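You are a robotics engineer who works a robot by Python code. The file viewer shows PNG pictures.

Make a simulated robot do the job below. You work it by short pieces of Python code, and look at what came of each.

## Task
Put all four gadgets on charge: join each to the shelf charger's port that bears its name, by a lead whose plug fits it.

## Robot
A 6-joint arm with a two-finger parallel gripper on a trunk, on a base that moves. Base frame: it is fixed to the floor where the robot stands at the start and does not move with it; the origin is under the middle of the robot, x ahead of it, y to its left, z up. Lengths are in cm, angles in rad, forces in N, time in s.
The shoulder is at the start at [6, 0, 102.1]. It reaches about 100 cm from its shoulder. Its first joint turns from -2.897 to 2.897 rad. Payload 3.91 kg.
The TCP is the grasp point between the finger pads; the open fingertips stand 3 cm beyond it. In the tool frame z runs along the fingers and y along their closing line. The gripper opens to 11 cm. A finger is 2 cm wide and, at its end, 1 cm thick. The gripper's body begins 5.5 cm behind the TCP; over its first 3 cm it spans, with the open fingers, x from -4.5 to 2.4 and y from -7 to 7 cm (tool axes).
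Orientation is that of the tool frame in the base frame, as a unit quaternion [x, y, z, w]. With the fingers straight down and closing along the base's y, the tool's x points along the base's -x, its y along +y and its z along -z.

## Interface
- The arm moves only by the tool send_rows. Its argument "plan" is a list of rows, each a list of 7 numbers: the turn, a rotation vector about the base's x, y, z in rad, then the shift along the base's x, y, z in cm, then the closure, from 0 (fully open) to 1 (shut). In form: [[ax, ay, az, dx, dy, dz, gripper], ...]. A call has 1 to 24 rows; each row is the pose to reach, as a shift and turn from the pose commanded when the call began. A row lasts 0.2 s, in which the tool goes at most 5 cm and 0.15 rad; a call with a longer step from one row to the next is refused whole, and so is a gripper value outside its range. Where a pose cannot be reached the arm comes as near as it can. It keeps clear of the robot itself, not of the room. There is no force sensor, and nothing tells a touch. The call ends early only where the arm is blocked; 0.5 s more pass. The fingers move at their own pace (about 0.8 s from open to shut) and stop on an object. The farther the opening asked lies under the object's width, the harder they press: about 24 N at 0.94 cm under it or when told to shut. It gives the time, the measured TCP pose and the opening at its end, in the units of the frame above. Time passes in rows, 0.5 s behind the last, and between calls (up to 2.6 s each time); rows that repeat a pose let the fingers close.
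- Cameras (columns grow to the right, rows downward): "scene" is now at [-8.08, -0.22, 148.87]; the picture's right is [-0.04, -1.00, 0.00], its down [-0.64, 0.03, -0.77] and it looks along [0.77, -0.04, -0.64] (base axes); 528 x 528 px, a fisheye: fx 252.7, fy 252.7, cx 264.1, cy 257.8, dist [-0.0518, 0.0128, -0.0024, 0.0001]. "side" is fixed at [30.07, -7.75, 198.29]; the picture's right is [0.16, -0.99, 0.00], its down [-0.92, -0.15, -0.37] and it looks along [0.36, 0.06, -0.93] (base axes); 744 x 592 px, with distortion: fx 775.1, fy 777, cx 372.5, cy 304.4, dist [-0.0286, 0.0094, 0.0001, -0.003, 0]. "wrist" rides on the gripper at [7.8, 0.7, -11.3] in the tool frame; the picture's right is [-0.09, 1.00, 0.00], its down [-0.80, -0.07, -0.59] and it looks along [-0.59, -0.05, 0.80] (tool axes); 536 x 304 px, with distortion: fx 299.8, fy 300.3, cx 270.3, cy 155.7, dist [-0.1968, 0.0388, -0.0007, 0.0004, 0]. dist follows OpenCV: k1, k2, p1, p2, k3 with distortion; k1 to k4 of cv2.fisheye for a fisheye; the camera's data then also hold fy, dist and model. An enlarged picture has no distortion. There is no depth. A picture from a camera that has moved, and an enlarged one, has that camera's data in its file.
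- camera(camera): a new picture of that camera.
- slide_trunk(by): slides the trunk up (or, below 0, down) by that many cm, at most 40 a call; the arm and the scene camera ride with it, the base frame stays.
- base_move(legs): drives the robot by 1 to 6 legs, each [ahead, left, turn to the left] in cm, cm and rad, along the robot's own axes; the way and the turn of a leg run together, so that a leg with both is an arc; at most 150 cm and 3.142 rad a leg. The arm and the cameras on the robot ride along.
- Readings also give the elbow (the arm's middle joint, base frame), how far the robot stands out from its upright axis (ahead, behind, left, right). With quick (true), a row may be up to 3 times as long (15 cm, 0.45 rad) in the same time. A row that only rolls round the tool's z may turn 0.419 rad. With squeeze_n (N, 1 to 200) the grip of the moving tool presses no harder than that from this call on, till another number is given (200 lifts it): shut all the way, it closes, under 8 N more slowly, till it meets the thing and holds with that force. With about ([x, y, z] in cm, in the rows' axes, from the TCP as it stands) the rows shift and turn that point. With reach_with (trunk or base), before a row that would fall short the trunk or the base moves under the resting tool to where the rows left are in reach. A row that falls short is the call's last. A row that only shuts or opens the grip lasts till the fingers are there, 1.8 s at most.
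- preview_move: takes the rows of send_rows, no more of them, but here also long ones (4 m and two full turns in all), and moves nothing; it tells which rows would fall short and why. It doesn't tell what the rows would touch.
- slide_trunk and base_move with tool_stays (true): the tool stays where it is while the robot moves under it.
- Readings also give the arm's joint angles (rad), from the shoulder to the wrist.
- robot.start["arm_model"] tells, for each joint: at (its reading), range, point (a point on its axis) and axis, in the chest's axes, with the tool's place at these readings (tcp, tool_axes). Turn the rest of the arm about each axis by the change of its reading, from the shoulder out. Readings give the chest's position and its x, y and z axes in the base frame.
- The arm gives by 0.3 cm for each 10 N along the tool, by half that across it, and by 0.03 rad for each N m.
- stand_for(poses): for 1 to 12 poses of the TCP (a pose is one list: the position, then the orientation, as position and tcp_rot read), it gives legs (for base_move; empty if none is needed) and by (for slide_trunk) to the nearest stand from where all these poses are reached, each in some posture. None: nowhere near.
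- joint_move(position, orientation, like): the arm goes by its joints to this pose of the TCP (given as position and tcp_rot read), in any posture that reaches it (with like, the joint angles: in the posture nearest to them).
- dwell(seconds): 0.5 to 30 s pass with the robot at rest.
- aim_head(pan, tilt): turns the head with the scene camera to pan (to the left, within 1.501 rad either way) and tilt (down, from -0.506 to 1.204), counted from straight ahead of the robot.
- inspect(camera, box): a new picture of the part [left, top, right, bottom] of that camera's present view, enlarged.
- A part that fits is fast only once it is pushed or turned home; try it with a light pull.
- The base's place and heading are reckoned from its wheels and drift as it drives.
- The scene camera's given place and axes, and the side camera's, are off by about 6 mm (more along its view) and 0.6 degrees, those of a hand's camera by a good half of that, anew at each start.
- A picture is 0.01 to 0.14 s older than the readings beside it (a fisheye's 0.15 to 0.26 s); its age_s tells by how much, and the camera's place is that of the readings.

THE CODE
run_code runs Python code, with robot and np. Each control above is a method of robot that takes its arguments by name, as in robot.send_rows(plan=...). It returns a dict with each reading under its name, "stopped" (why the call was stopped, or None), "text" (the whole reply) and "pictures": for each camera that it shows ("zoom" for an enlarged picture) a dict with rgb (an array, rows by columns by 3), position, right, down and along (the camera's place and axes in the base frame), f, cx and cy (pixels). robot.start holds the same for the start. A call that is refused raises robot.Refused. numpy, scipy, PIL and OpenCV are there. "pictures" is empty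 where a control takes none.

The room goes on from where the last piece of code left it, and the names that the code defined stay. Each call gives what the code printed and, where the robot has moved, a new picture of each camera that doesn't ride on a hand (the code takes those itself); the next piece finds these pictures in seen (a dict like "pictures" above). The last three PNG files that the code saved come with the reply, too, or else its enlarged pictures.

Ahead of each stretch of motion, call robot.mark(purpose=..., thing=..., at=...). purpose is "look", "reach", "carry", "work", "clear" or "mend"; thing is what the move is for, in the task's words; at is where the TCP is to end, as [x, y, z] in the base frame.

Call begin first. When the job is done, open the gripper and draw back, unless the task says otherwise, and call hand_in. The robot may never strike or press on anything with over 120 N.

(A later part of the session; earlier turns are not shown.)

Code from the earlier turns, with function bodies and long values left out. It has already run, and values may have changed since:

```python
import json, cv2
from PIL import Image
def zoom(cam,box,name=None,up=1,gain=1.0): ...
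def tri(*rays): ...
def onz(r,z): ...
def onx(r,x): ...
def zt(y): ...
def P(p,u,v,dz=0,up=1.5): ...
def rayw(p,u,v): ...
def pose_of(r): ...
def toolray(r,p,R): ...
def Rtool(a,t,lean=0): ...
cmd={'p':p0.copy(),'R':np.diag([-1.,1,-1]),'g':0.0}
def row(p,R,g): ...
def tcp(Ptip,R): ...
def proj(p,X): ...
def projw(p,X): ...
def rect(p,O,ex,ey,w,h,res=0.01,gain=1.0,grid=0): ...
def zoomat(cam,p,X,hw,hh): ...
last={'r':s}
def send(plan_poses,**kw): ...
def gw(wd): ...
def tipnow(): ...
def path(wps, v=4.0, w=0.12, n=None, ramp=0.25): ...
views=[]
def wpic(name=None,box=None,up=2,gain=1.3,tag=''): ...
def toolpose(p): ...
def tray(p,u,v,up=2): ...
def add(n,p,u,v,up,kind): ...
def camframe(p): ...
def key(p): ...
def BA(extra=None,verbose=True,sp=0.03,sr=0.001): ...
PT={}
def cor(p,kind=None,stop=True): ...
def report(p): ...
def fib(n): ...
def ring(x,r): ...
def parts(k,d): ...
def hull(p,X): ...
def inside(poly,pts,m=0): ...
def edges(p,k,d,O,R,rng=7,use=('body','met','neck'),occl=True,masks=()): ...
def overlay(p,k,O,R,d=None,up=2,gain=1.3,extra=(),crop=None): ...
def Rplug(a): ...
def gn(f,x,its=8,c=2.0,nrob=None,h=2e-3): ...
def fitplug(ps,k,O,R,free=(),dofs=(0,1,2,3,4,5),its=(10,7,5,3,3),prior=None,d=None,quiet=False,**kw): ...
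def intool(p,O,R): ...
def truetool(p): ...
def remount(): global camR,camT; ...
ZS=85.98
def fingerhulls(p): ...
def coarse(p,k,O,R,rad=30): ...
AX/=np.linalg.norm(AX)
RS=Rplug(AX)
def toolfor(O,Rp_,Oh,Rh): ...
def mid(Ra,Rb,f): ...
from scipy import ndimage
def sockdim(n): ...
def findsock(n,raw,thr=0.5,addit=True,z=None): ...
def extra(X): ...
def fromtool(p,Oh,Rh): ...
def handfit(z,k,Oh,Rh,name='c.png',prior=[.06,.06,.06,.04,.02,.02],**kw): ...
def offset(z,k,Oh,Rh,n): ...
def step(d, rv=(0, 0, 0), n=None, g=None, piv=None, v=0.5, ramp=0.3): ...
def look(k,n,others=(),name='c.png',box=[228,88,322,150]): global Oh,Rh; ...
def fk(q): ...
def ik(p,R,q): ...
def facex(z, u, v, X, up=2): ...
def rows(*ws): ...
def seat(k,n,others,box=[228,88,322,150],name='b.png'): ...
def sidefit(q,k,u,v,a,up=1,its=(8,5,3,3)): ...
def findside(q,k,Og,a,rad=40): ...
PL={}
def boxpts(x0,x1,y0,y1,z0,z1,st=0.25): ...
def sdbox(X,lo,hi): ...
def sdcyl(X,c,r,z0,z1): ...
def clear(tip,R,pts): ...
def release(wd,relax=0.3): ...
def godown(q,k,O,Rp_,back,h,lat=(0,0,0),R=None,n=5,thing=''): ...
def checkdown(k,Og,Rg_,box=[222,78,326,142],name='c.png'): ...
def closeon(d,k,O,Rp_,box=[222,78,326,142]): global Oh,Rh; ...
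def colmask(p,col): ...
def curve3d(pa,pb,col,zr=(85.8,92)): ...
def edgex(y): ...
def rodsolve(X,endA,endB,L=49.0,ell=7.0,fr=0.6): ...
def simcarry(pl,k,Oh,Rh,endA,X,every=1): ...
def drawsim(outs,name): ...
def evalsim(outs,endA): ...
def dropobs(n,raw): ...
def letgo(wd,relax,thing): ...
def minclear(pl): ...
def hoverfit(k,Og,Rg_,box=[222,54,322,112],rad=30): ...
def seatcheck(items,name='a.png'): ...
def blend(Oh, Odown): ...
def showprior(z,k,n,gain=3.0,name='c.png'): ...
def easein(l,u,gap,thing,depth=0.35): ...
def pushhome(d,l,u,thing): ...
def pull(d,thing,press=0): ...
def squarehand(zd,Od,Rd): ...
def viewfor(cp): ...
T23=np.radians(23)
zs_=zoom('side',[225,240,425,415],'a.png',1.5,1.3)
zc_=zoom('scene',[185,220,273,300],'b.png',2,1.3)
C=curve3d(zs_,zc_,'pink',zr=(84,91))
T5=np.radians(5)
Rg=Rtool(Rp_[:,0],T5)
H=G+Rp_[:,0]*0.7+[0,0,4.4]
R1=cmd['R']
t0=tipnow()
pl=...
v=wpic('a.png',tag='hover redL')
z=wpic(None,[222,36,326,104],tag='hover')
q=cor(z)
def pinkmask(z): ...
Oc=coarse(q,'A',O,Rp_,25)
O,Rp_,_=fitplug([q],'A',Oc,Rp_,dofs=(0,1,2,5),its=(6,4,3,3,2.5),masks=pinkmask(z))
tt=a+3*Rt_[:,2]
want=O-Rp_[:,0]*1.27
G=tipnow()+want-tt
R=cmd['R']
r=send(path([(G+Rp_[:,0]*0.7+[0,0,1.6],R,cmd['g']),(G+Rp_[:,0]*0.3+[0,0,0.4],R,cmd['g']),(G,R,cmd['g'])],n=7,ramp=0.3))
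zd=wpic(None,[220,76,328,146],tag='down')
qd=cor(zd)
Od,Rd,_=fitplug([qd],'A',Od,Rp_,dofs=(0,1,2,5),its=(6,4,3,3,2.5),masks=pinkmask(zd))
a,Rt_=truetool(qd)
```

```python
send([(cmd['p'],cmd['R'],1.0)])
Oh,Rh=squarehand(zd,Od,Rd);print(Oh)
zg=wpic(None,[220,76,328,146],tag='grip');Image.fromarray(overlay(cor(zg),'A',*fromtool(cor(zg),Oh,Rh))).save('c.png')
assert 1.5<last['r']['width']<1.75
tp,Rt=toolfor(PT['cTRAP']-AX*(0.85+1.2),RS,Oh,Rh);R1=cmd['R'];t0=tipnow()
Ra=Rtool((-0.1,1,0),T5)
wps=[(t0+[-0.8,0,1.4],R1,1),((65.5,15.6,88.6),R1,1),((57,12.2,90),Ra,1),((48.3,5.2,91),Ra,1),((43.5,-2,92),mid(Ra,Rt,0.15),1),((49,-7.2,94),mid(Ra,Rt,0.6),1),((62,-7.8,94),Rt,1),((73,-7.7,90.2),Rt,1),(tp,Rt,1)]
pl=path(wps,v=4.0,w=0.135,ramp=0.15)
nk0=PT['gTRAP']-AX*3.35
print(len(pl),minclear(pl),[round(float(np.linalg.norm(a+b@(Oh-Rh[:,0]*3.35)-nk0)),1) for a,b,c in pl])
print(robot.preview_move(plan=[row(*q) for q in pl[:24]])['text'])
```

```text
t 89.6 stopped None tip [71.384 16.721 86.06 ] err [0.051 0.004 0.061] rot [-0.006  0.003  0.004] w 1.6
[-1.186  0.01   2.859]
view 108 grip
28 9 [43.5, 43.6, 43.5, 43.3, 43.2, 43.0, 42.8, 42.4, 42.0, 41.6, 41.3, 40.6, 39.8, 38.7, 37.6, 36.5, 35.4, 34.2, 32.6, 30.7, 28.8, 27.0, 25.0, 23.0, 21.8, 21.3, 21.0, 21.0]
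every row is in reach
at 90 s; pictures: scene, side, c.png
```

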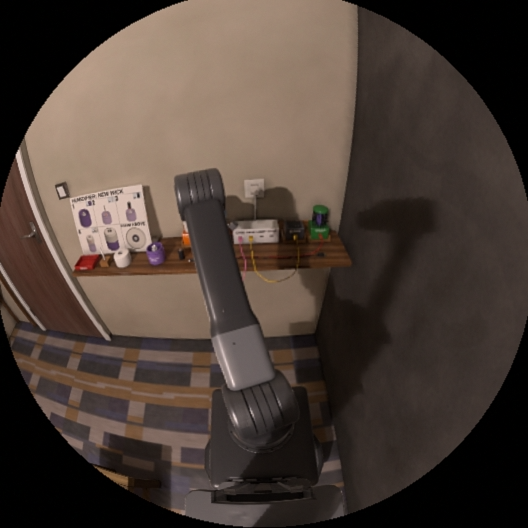

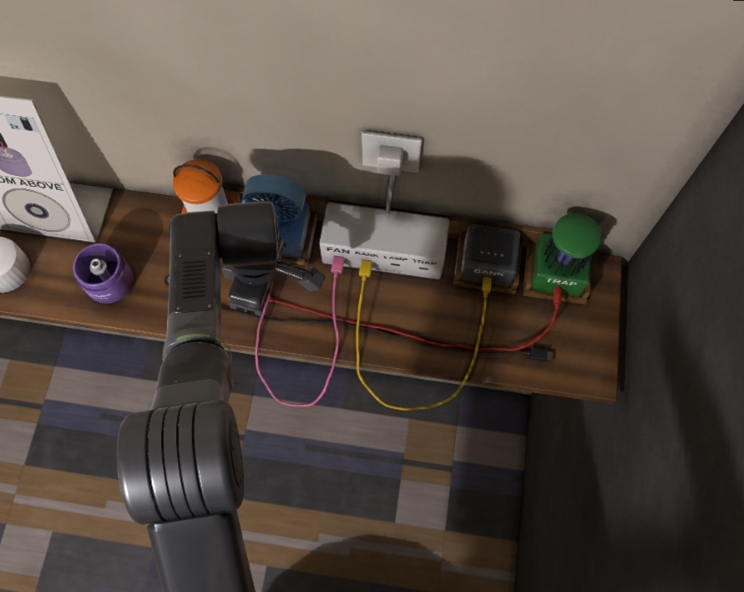

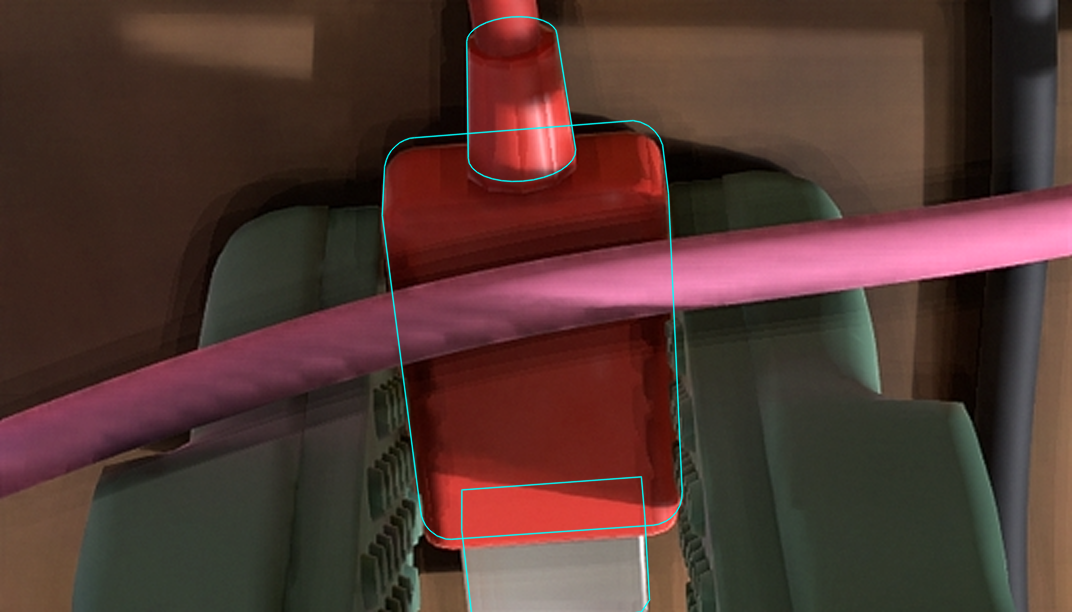

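```python
Oh=np.array([-1.18,0.01,2.775])
tp,Rt=toolfor(PT['cTRAP']-AX*(0.85+1.2),RS,Oh,Rh)
wps=[(t0+[-0.8,0,1.4],R1,1),((65.5,15.6,88.6),R1,1),((57,12.2,90),Ra,1),((48.3,5.2,91),Ra,1),((43,-2,92),mid(Ra,Rt,0.1),1)]
pl=path(wps,v=3.2,w=0.135,ramp=0.2);print(len(pl))
robot.mark(purpose='carry',thing='large plug of the red lead to the charger port TRAP',at=list(tcp(tp,Rt)))
r=send(pl);wpic('a.png');
```

```text
15
t 93.6 stopped None tip [42.986 -2.176 92.131] err [-0.014 -0.17   0.131] rot [-0.002 -0.     0.003] w 1.6
view 109
at 94 s; pictures: scene, side, a.png
```

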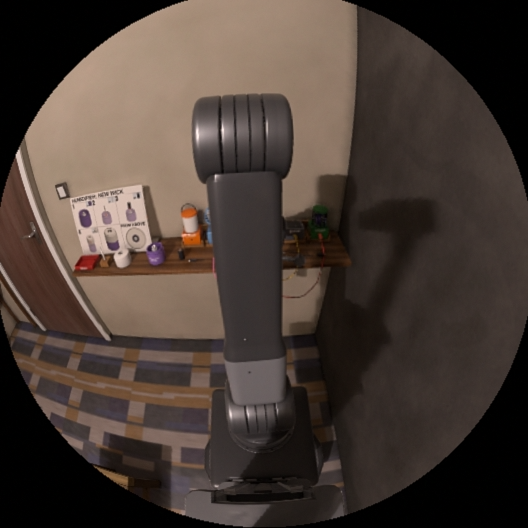

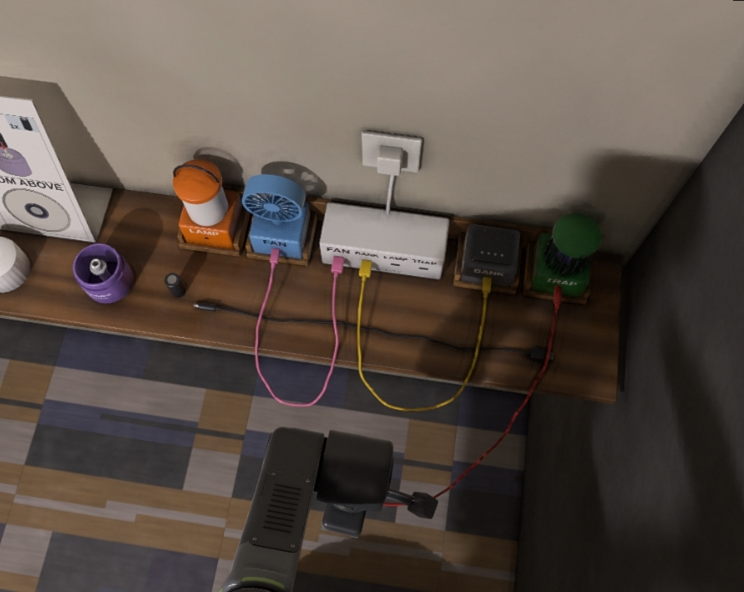

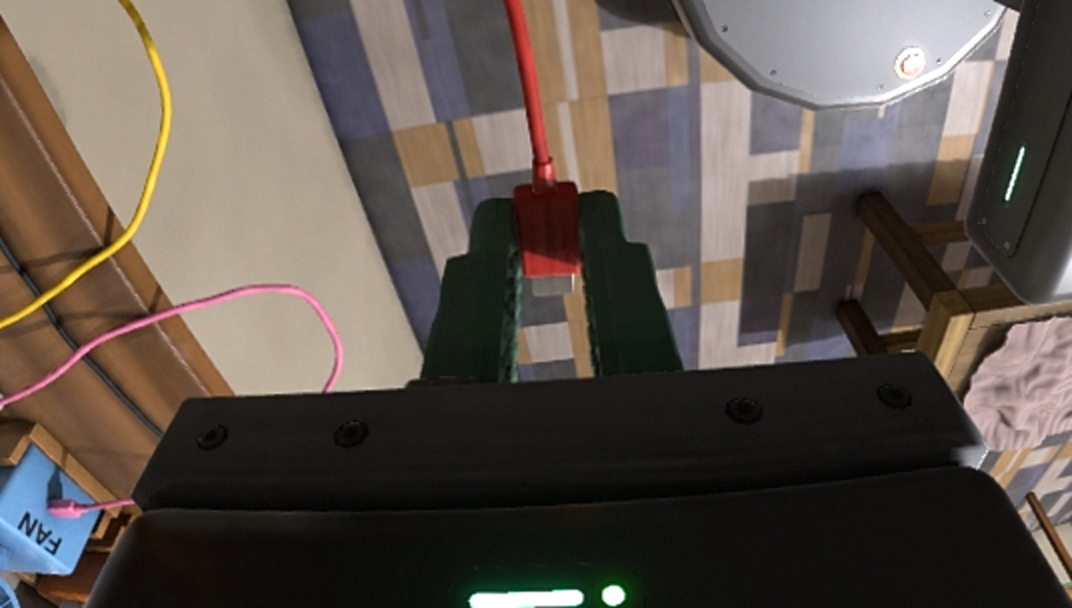

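```python
R1=cmd['R']
pl=path([((49,-6.5,94),mid(R1,Rt,0.5),1),((62,-7.7,94),Rt,1),((73,-7.7,90.0),Rt,1),(tp,Rt,1)],v=3.6,w=0.135,ramp=0.22);print(len(pl),minclear(pl))
r=send(pl)
z,a,b,e,rv=look('A','cTRAP',('cTRAP',),box=[222,80,326,172])
wpic('a.png',tag='pre cTRAP');
```

```text
20 9
t 98.1 stopped None tip [75.894 -7.918 88.942] err [-0.003 -0.234 -0.267] rot [-0.    -0.006 -0.001] w 1.6
view 110 look cTRAP
cam-derived tip [75.988 -7.773 88.991] err [ 0.109 -0.091 -0.216] rot [-0.002 -0.005  0.001]
cTRAP off [ 0.    -0.002 -0.002] size [1.325 0.565]
stop corr [ 0.001  0.002  0.001  0.    -0.     0.   ]
view 111 plug cTRAP
A O [77.223 -7.749 89.241] axis [1.    0.02  0.008] roll -0.007 n 164 med 0.21 {}
in hand [-1.251  0.     2.86 ] turn [-0.005 -0.003  0.003] tip moved [ 0.078 -0.007 -0.077]
tip - socket (along, left, up) [-1.093 -0.088 -0.205] roll,pitch,yaw [-0.002 -0.005  0.001]
tip - socket (along, left, up) [-1.015 -0.096 -0.281] roll,pitch,yaw [-0.007 -0.008  0.004]
view 112 pre cTRAP
at 98 s; pictures: scene, side, c.png, b.png, a.png
```

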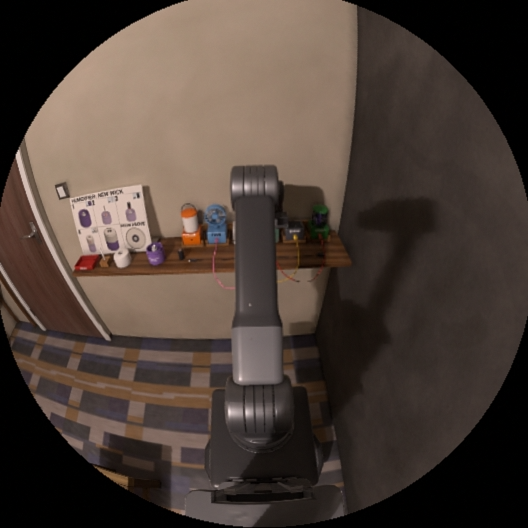

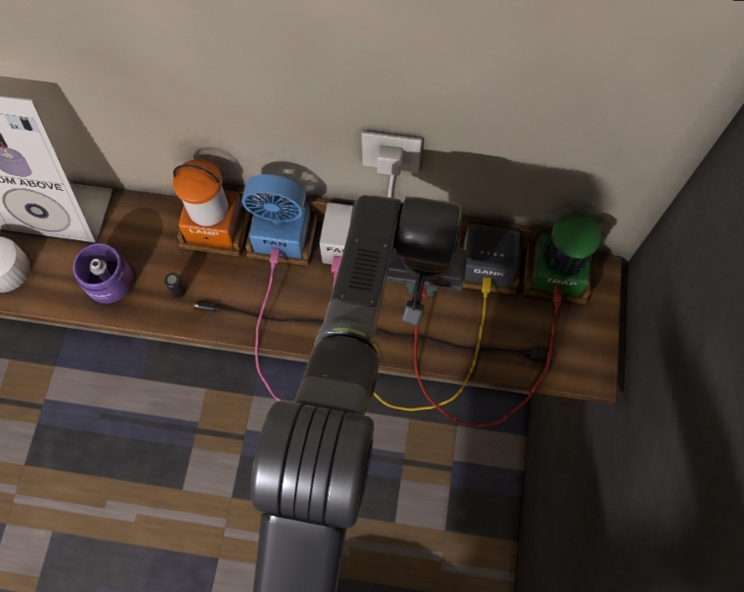

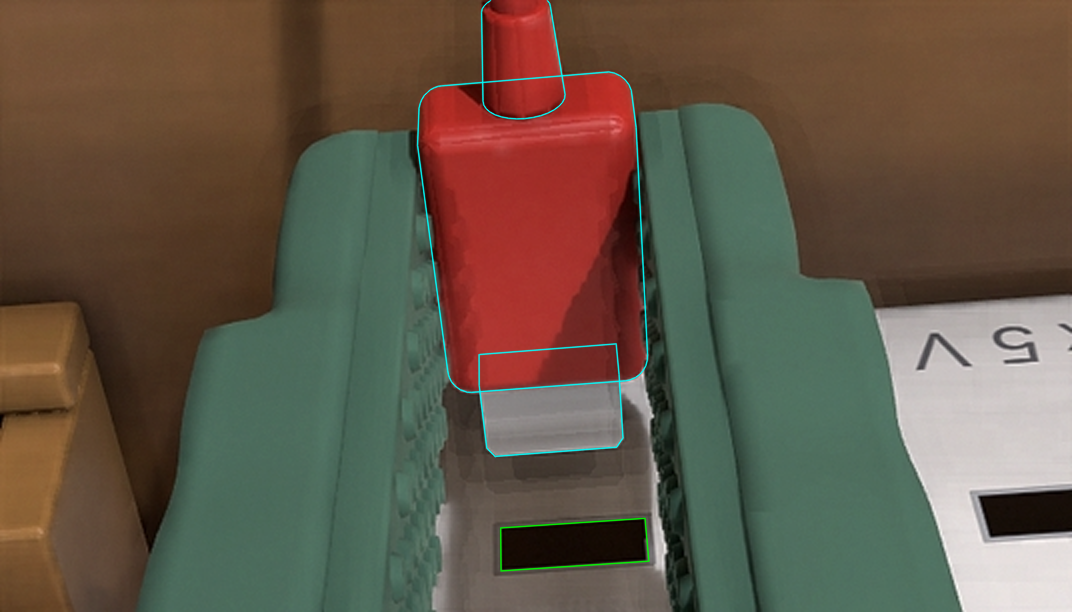

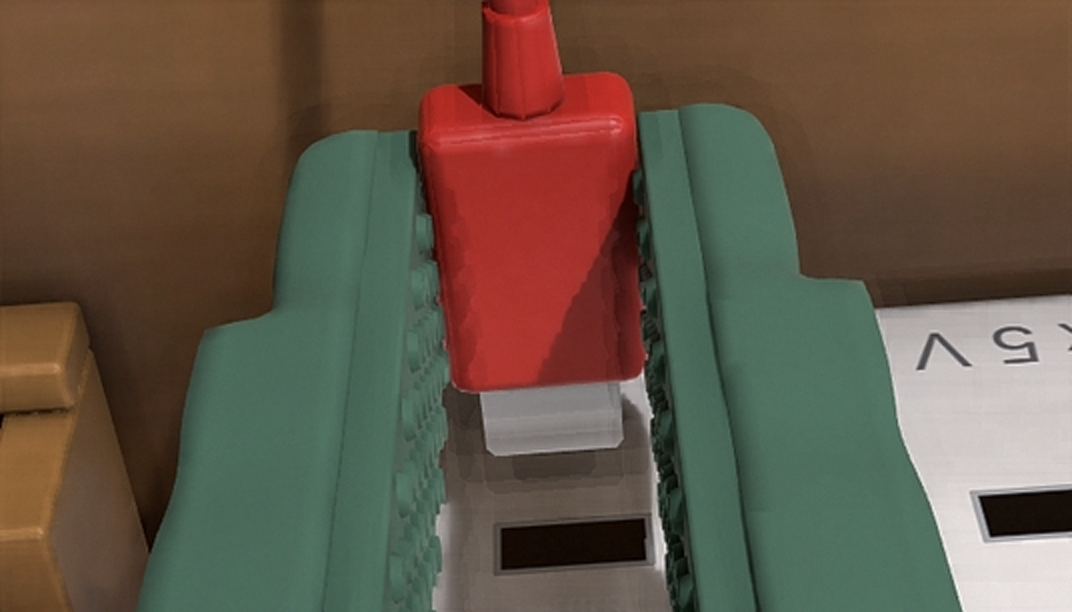

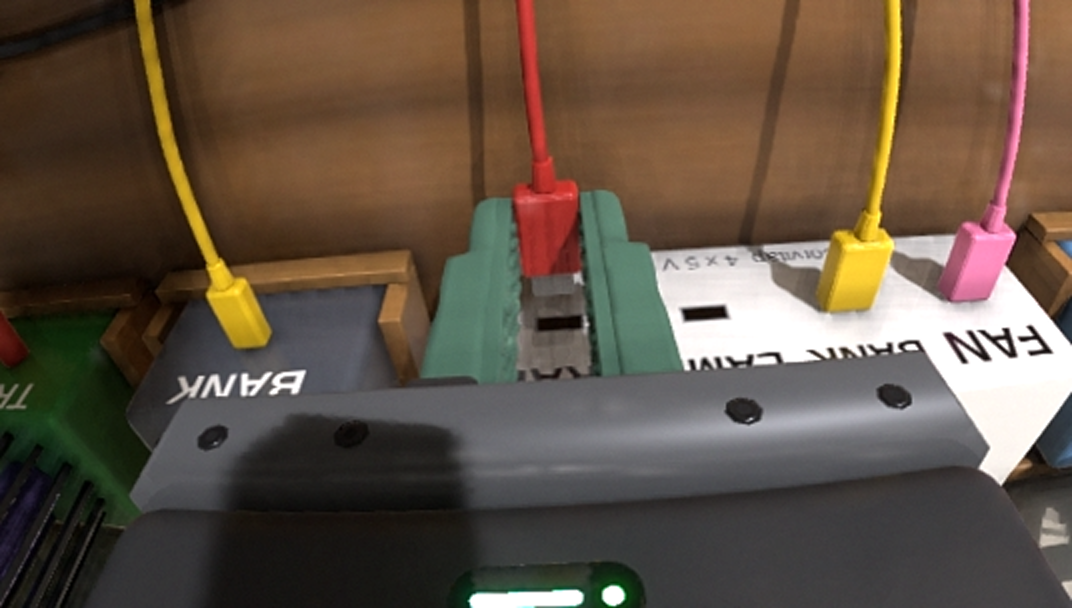

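```python
im=findsock('cLAMP',views[110]);BA(extra,verbose=False,sp=0.07,sr=0.002)
Oh=(Oh+a)/2;e,rv=offset(z,'A',Oh,Rh,'cTRAP')
wp=step((-e[0]-0.3,-e[1]*0.6,-e[2]*0.7))
robot.mark(purpose='carry',thing='large plug of the red lead to the charger port TRAP',at=list(tcp(wp[0],wp[1])))
r=send(path([wp],n=3,ramp=0.3))
z=seat('A','cTRAP',('cLAMP',),box=[228,108,322,168]);showprior(z,'A','cTRAP')
```

```text
cLAMP off [ 0.    -0.01  -0.002] size [1.32  0.565]
tip - socket (along, left, up) [-1.064 -0.091 -0.233] roll,pitch,yaw [-0.002 -0.005  0.001]
t 99.2 stopped None tip [76.756 -7.702 89.33 ] err [ 0.114 -0.092 -0.04 ] rot [ 0.002  0.    -0.   ] w 1.6
view 113 seat cTRAP
cam-derived tip [76.825 -7.54  89.295] err [ 0.183  0.075 -0.075] rot [-0.    -0.004 -0.   ]
cLAMP off [-0.     0.012  0.005] size [1.325 0.57 ]
view 114 seat cTRAP
tip - socket (along, left, up) [-0.216  0.109  0.053] roll,pitch,yaw [-0.    -0.004 -0.   ]
at 99 s; pictures: scene, side, b.png, c.png
```

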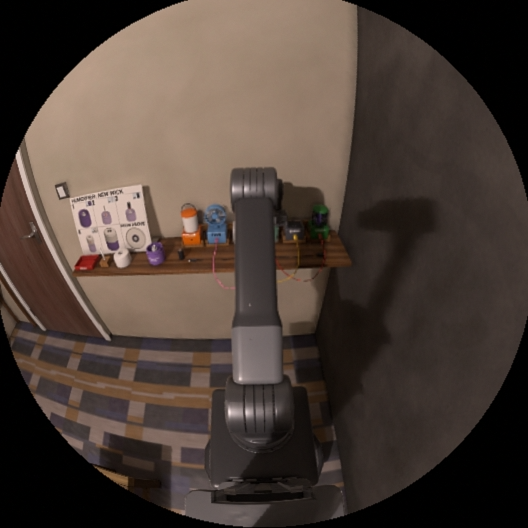

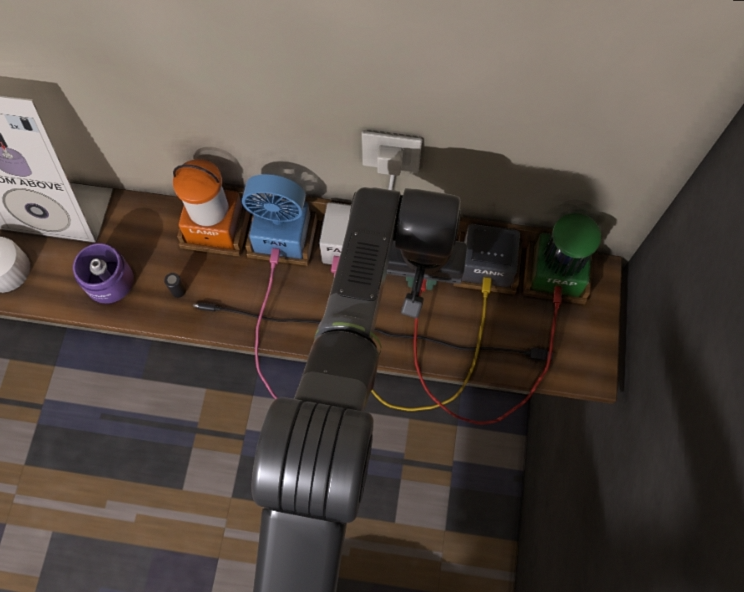

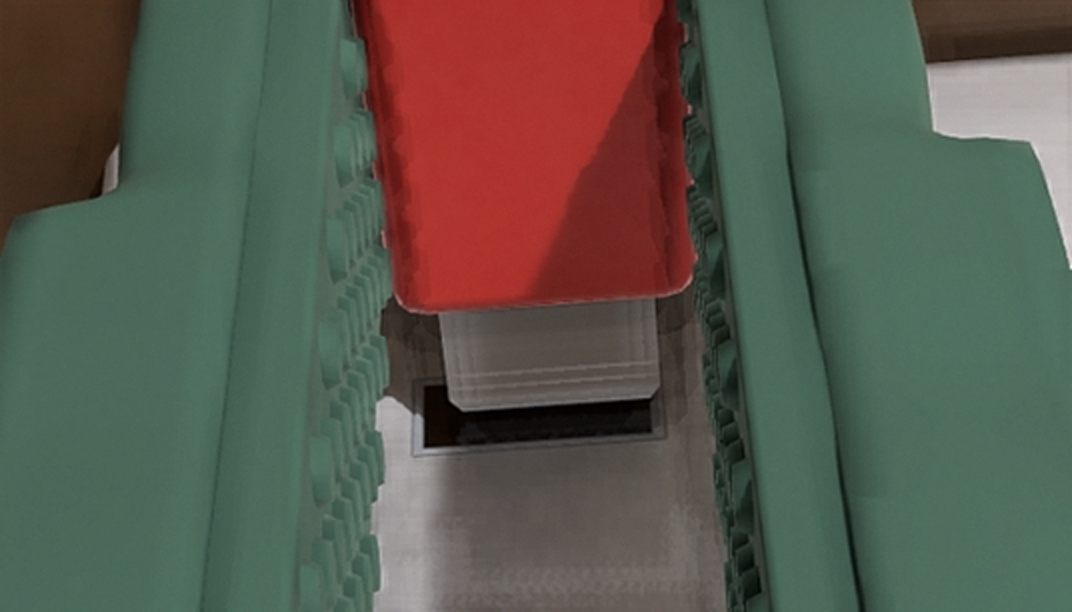

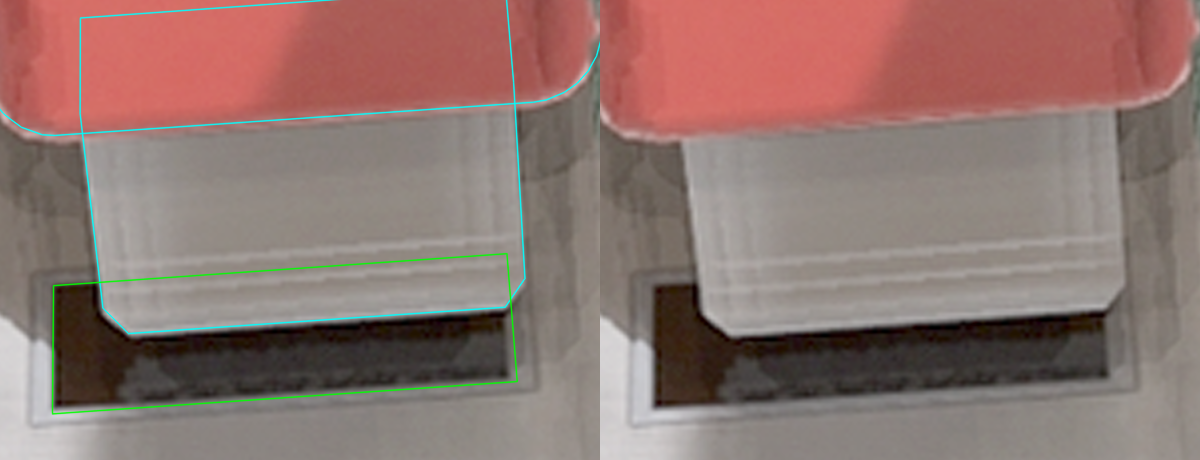

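```python
r=easein(-0.1,-0.06,0.22,'push the red plug into the charger port TRAP',depth=0.38)
z=seat('A','cTRAP',('cLAMP',),box=[228,108,322,168]);showprior(z,'A','cTRAP')
```

```text
t 100.2 stopped None tip [77.27  -7.752 89.24 ] err [ 0.032 -0.052 -0.07 ] rot [0.002 0.002 0.002] w 1.6
view 115 seat cTRAP
cam-derived tip [77.109 -7.664 89.152] err [-0.135  0.041 -0.158] rot [-0.     0.003 -0.   ]
cLAMP off [-0.001  0.085 -0.267] size [1.34  0.575]
view 116 seat cTRAP
tip - socket (along, left, up) [ 0.223 -0.034 -0.034] roll,pitch,yaw [-0.     0.002 -0.   ]
at 100 s; pictures: scene, side, b.png, c.png
```

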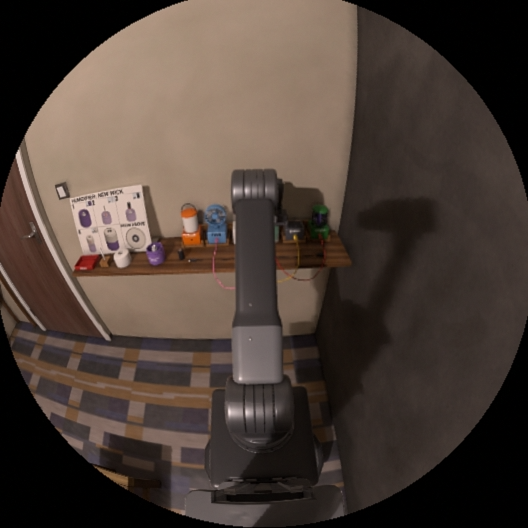

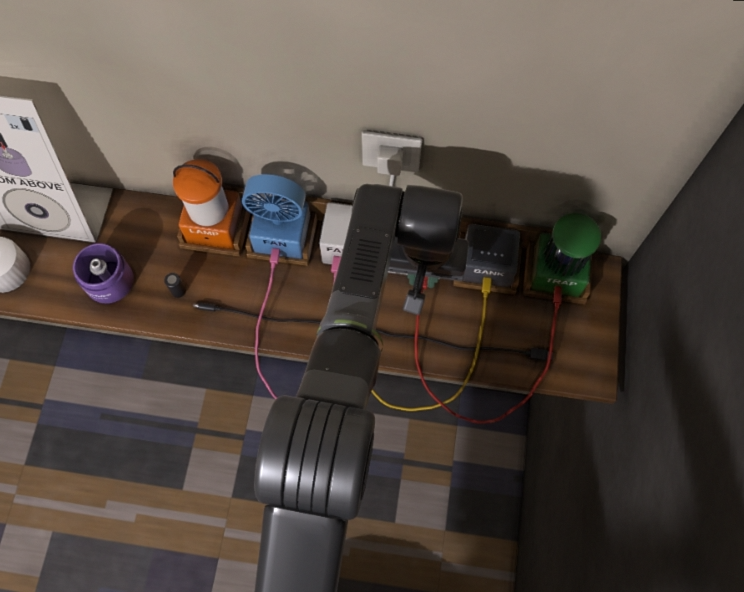

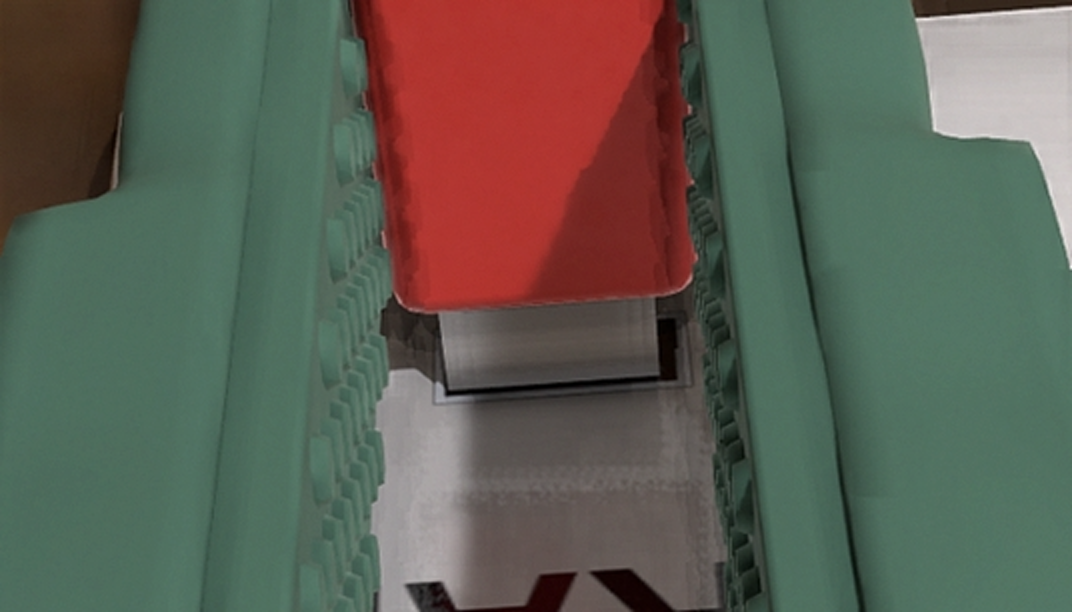

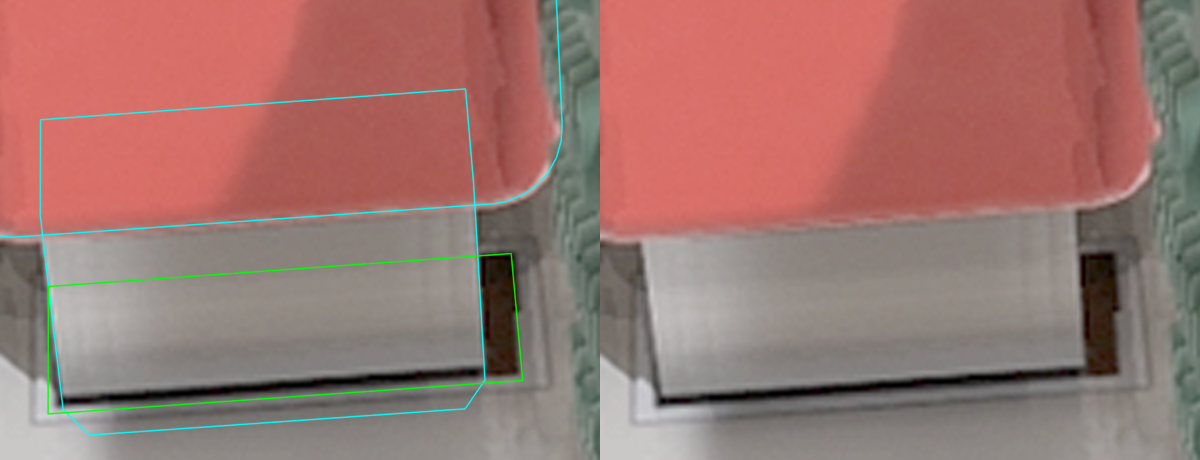

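```python
r=pushhome(1.15,0.03,0,'push the red plug into the charger port TRAP')
z=seat('A','cTRAP',('cLAMP',),box=[222,90,326,176])
```

```text
t 100.9 stopped None tip [77.774 -7.719 89.297] err [-0.577 -0.061 -0.01 ] rot [-0.     0.014 -0.003] w 1.6
view 117 seat cTRAP
cam-derived tip [77.816 -7.673 89.224] err [-0.577 -0.017 -0.086] rot [-0.001  0.014 -0.003]
cLAMP off [-0.     0.012 -0.16 ] size [1.335 0.57 ]
view 118 seat cTRAP
tip - socket (along, left, up) [ 0.866 -0.019 -0.004] roll,pitch,yaw [-0.     0.014 -0.003]
at 101 s; pictures: scene, side, b.png
```

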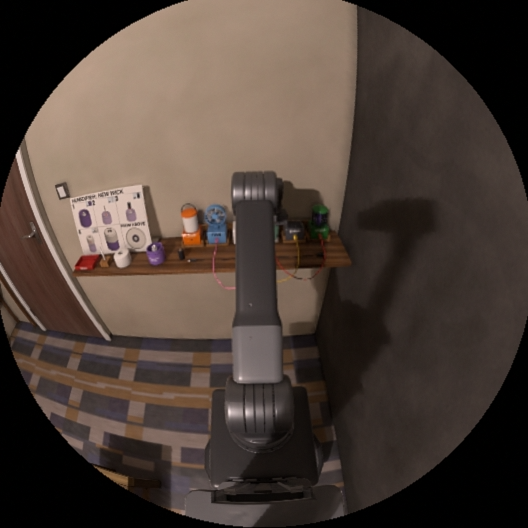

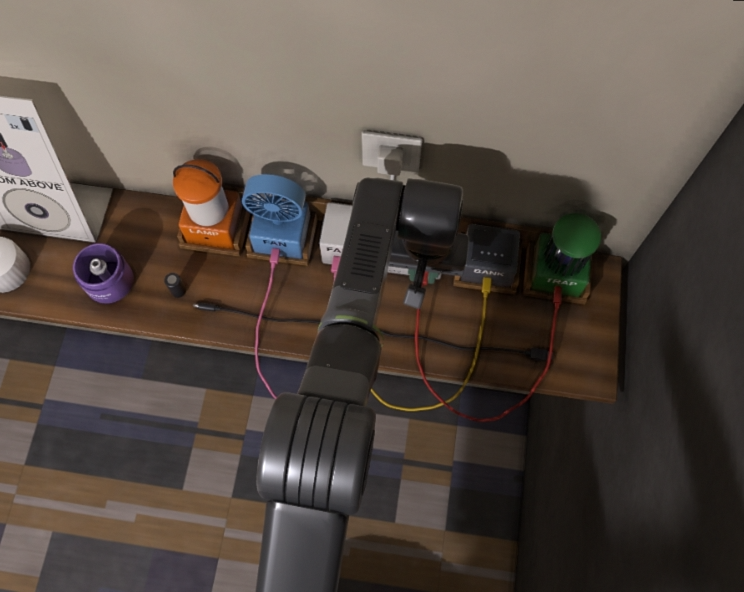

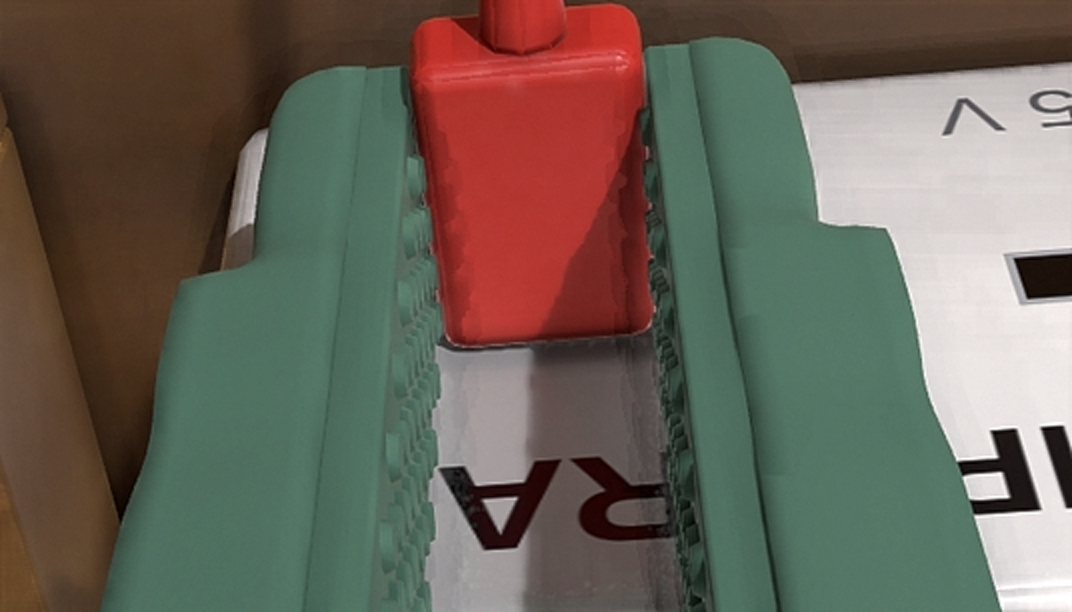

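```python
r=pull(0.87,'try the red plug in port TRAP with a light pull')
z=seat('A','cTRAP',('cLAMP',),box=[222,90,326,176])
zL=zoom('side',[160,255,260,340],'a.png',1.5,1.6);qL=cor(zL)
PL['blkL']=findside(qL,'B',PL['blkL'][0],(-0.015,1,0),25)
```

```text
t 101.5 stopped None tip [77.788 -7.718 89.271] err [ 0.253 -0.046 -0.04 ] rot [-0.    -0.004 -0.001] w 1.6
view 119 seat cTRAP
cam-derived tip [77.872 -7.623 89.2  ] err [ 0.348  0.048 -0.11 ] rot [-0.001 -0.004 -0.002]
cLAMP off [-0.001  0.037 -0.073] size [1.325 0.565]
view 120 seat cTRAP
tip - socket (along, left, up) [ 0.888 -0.007 -0.023] roll,pitch,yaw [-0.001 -0.005 -0.002]
B O [68.449 25.797 86.53 ] axis [-0.018  1.     0.   ] roll 0.0 n 169 med 0.2 {}
at 102 s; pictures: scene, side, b.png, a.png
```

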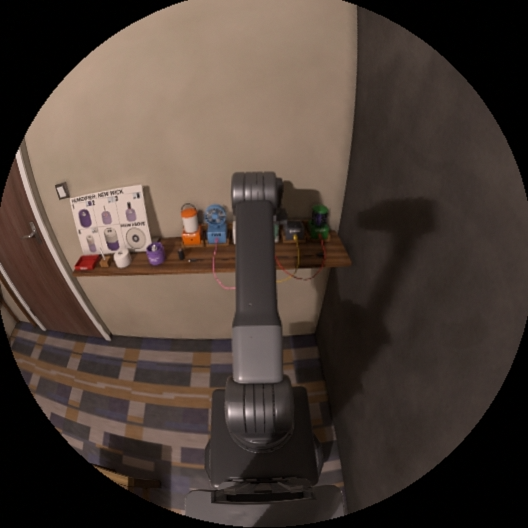

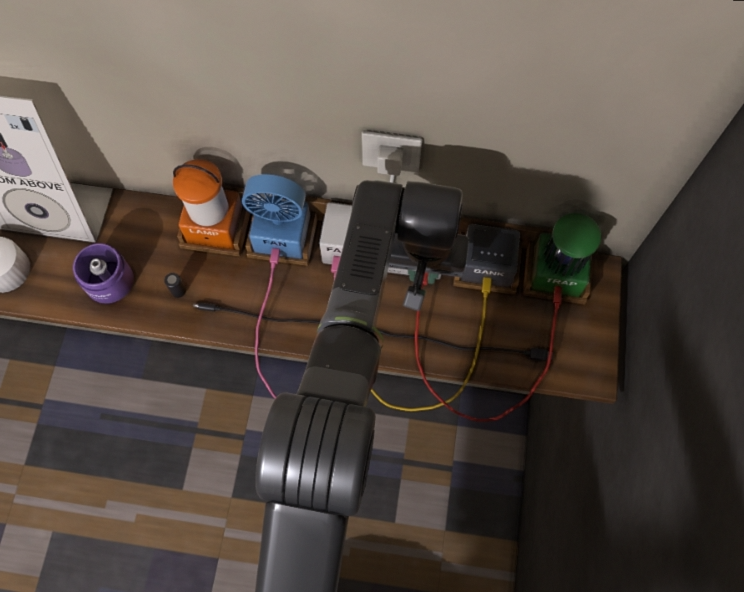

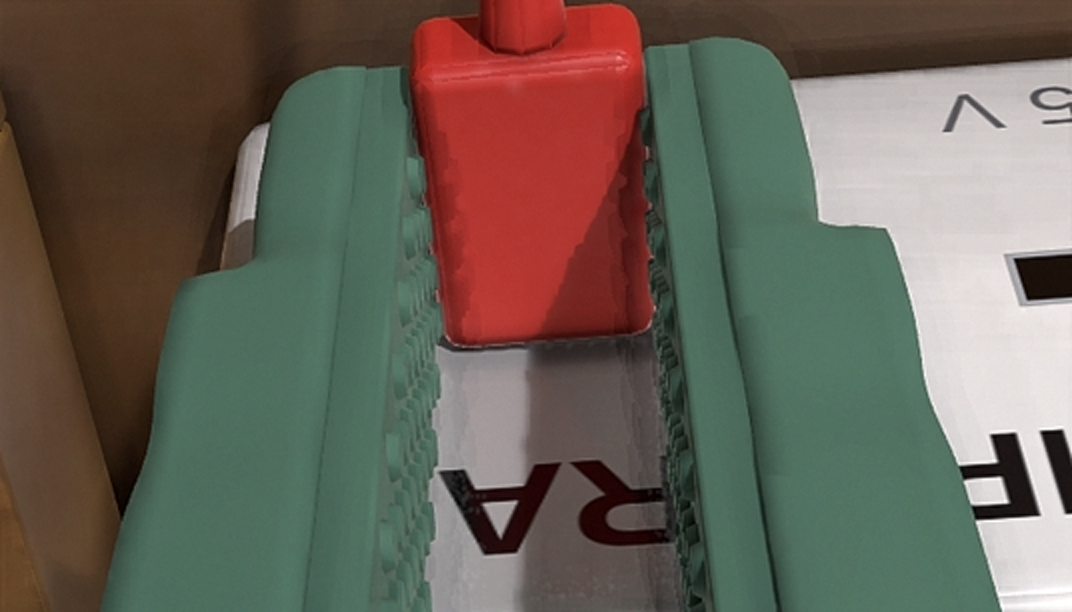

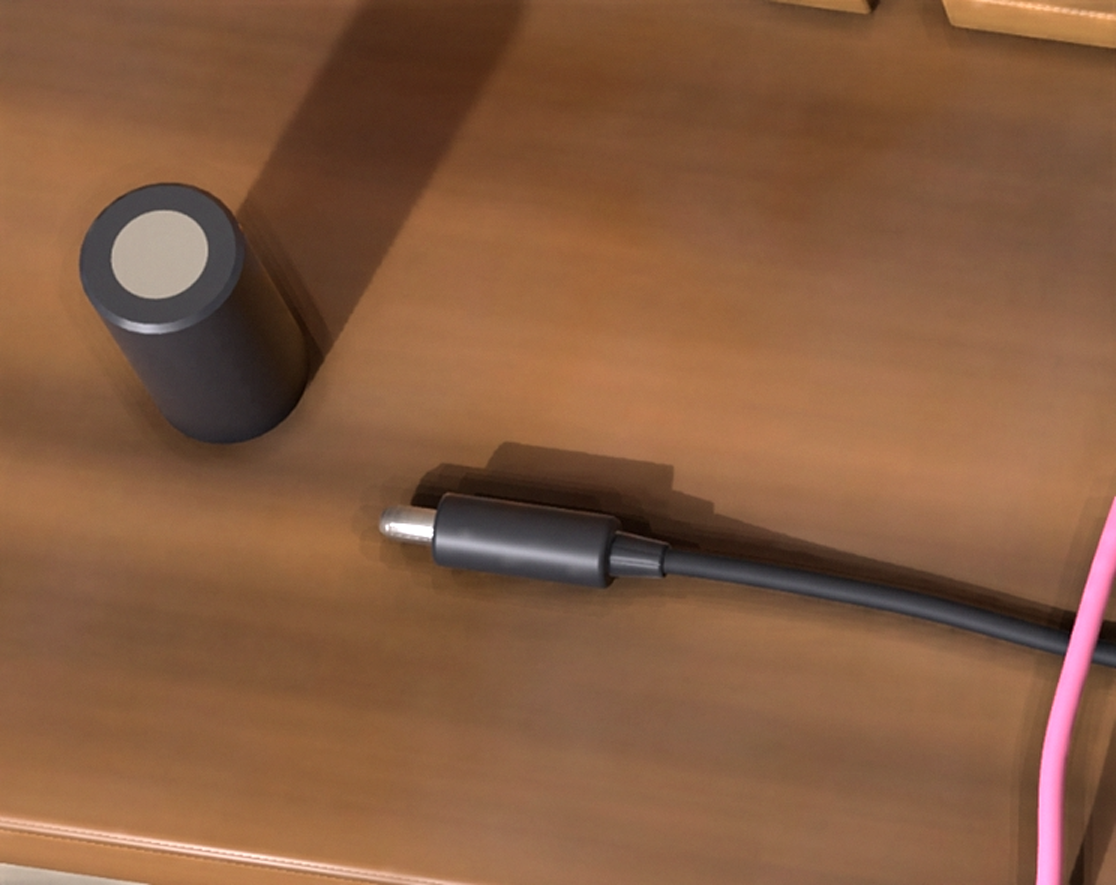

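```python
letgo(2.4,0.25,'large plug of the red lead')
O,Rp_=PL['blkL'];Rg=Rtool(Rp_[:,0],T23);G=O-Rp_[:,0]*1.4;G[2]=ZS+0.45;H=G-3.4*Rg[:,2]
R1=cmd['R'];t0=tipnow()
robot.mark(purpose='reach',thing='round plug of the black lead',at=list(tcp(G,Rg)))
pl=path([(t0-3*R1[:,2]+[-0.5,0,0],R1,gw(2.4)),((73,0,95),mid(R1,Rg,0.25),gw(2.3)),((68.8,19.5,93.3),mid(R1,Rg,0.92),gw(2.0)),(H,Rg,gw(2.0))],v=4.0,w=0.13,ramp=0.2)
print(len(pl),minclear(pl));r=send(pl)
q,O,Rp_=hoverfit('B',O,Rp_,box=[220,54,326,118])
im=findsock('gLAMP',views[-1])
seatcheck([('cBANK','A'),('cTRAP','A'),('gBANK','C'),('gTRAP','B')],'b.png')
```

```text
t 102.4 stopped None tip [77.968 -7.648 89.319] err [0.213 0.02  0.01 ] rot [-0.     0.006  0.001] w 2.4
17 9
t 106.8 stopped None tip [68.612 22.822 89.719] err [ 0.121 -0.247  0.159] rot [0.    0.002 0.003] w 2.01
view 121 hover
cam-derived tip [68.557 22.945 89.801] err [ 0.059 -0.124  0.242] rot [0.003 0.001 0.   ]
B O [68.424 25.771 86.64 ] axis [-0.018  1.     0.   ] roll 0.0 n 198 med 0.23 {}
view 122 hover raw
gLAMP off [-0.001  0.032  0.083] size [0.651 0.651]
cBANK body front - socket plane [0.067 0.01  0.   ] yaw 0.0
cTRAP body front - socket plane [ 0.063 -0.007  0.   ] yaw 0.002
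gBANK body front - socket plane [-0.144  0.017 -0.   ] yaw -0.003
gTRAP body front - socket plane [0.04  0.119 0.   ] yaw -0.013
at 107 s; pictures: scene, side, c.png, a.png, b.png
```

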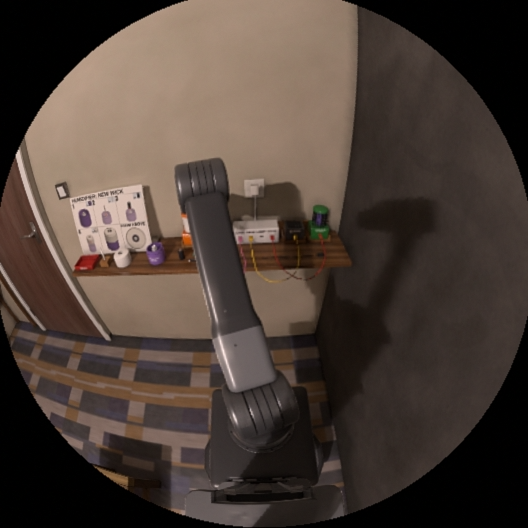

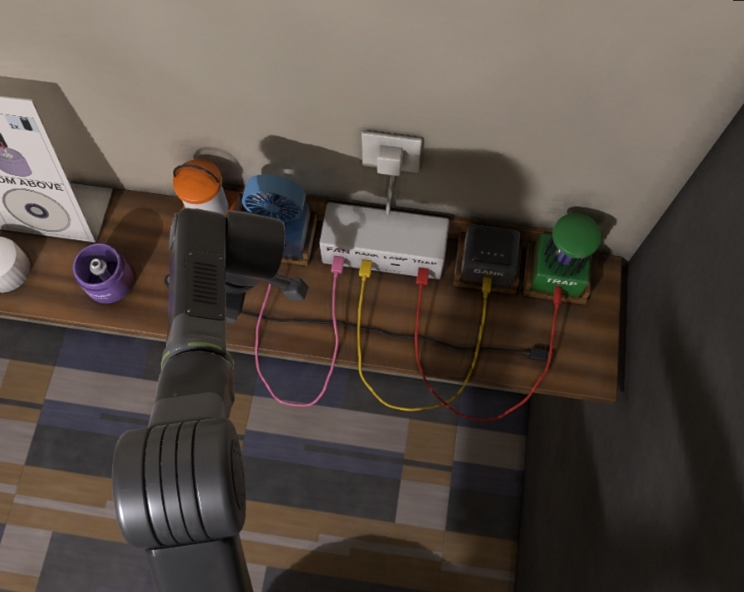

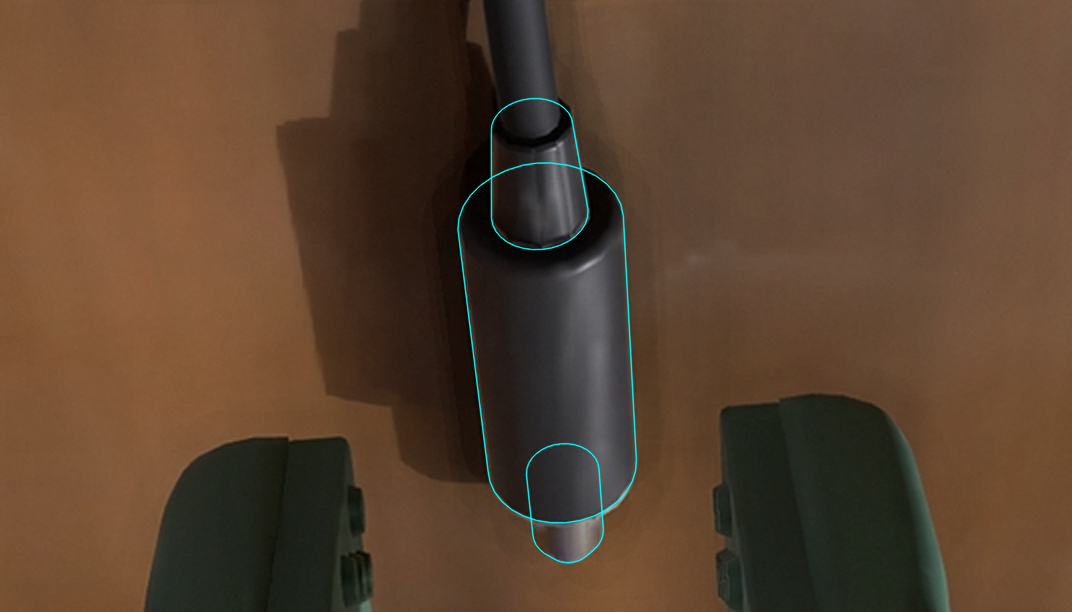

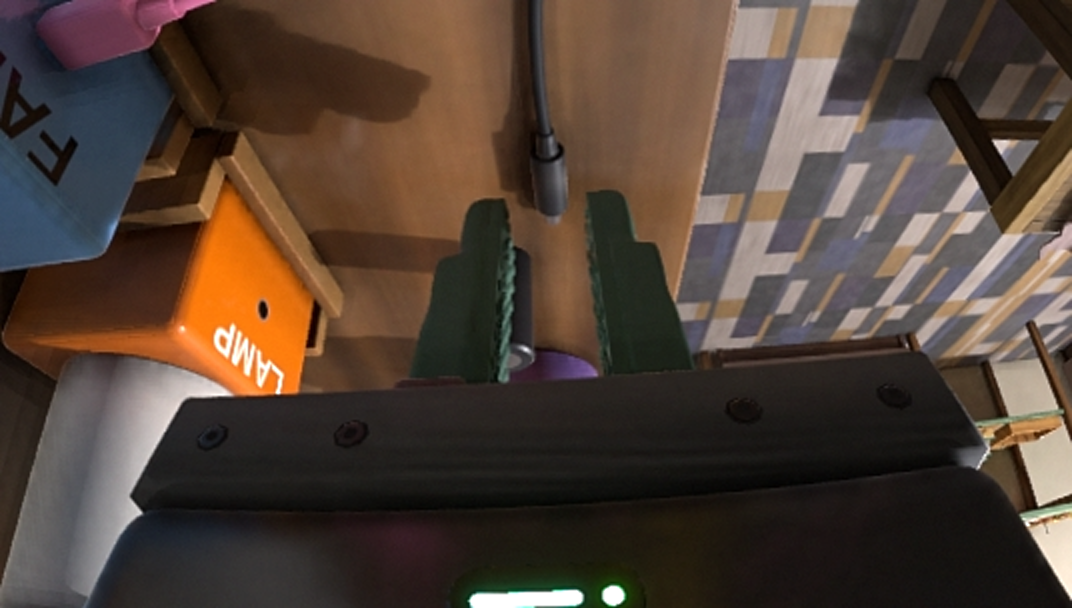

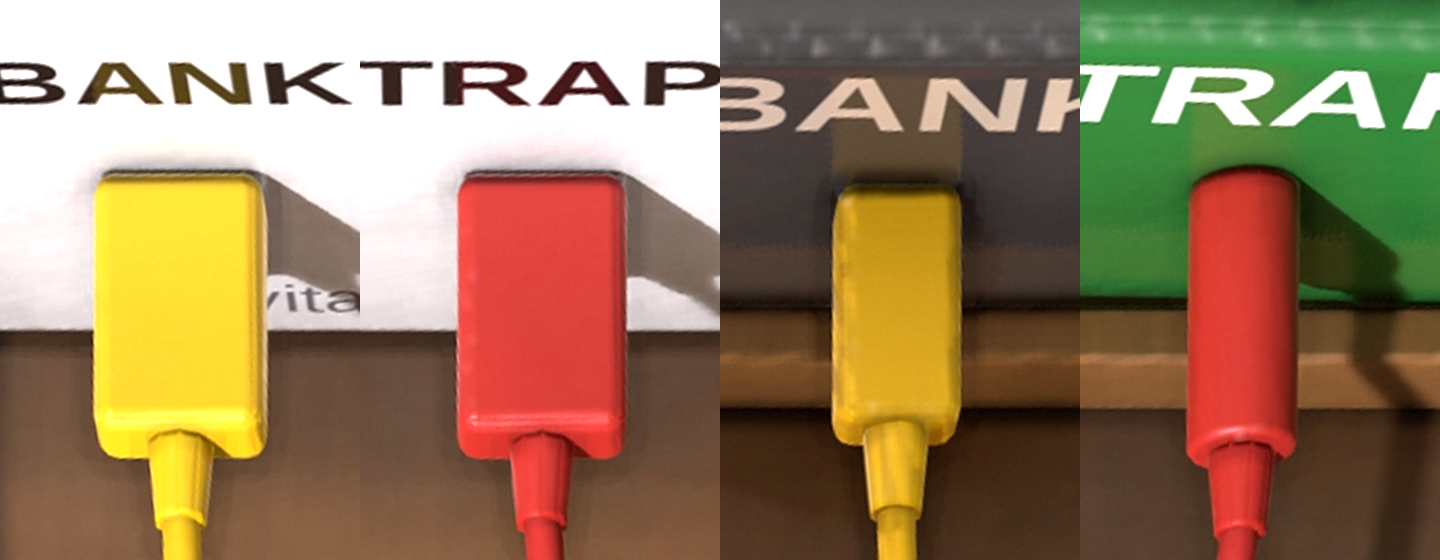

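```python
r=godown(q,'B',O,Rp_,1.4,0.42,thing='round plug of the black lead')
zd,Od,Rd=checkdown('B',O,Rp_,box=[222,78,326,146])
```

```text
want [68.449 24.372 86.51 ] move [-0.107  1.427 -3.291] {}
t 108.0 stopped None tip [68.512 24.272 86.379] err [ 0.128 -0.224  0.11 ] rot [0.    0.002 0.003] w 2.01
view 123 down
cam-derived tip [68.274 24.257 86.438] err [-0.116 -0.239  0.169] rot [0.001 0.    0.003]
B O [68.307 25.759 86.575] axis [-0.02  1.    0.  ] roll 0.0 n 201 med 0.25 {}
P in plug frame [-1.501  0.062 -0.136] corner heights [0.03, 0.03, 0.03, 0.03] in tool [-1.435 -0.063  3.462] yaw -0.001
at 108 s; pictures: scene, side, c.png
```

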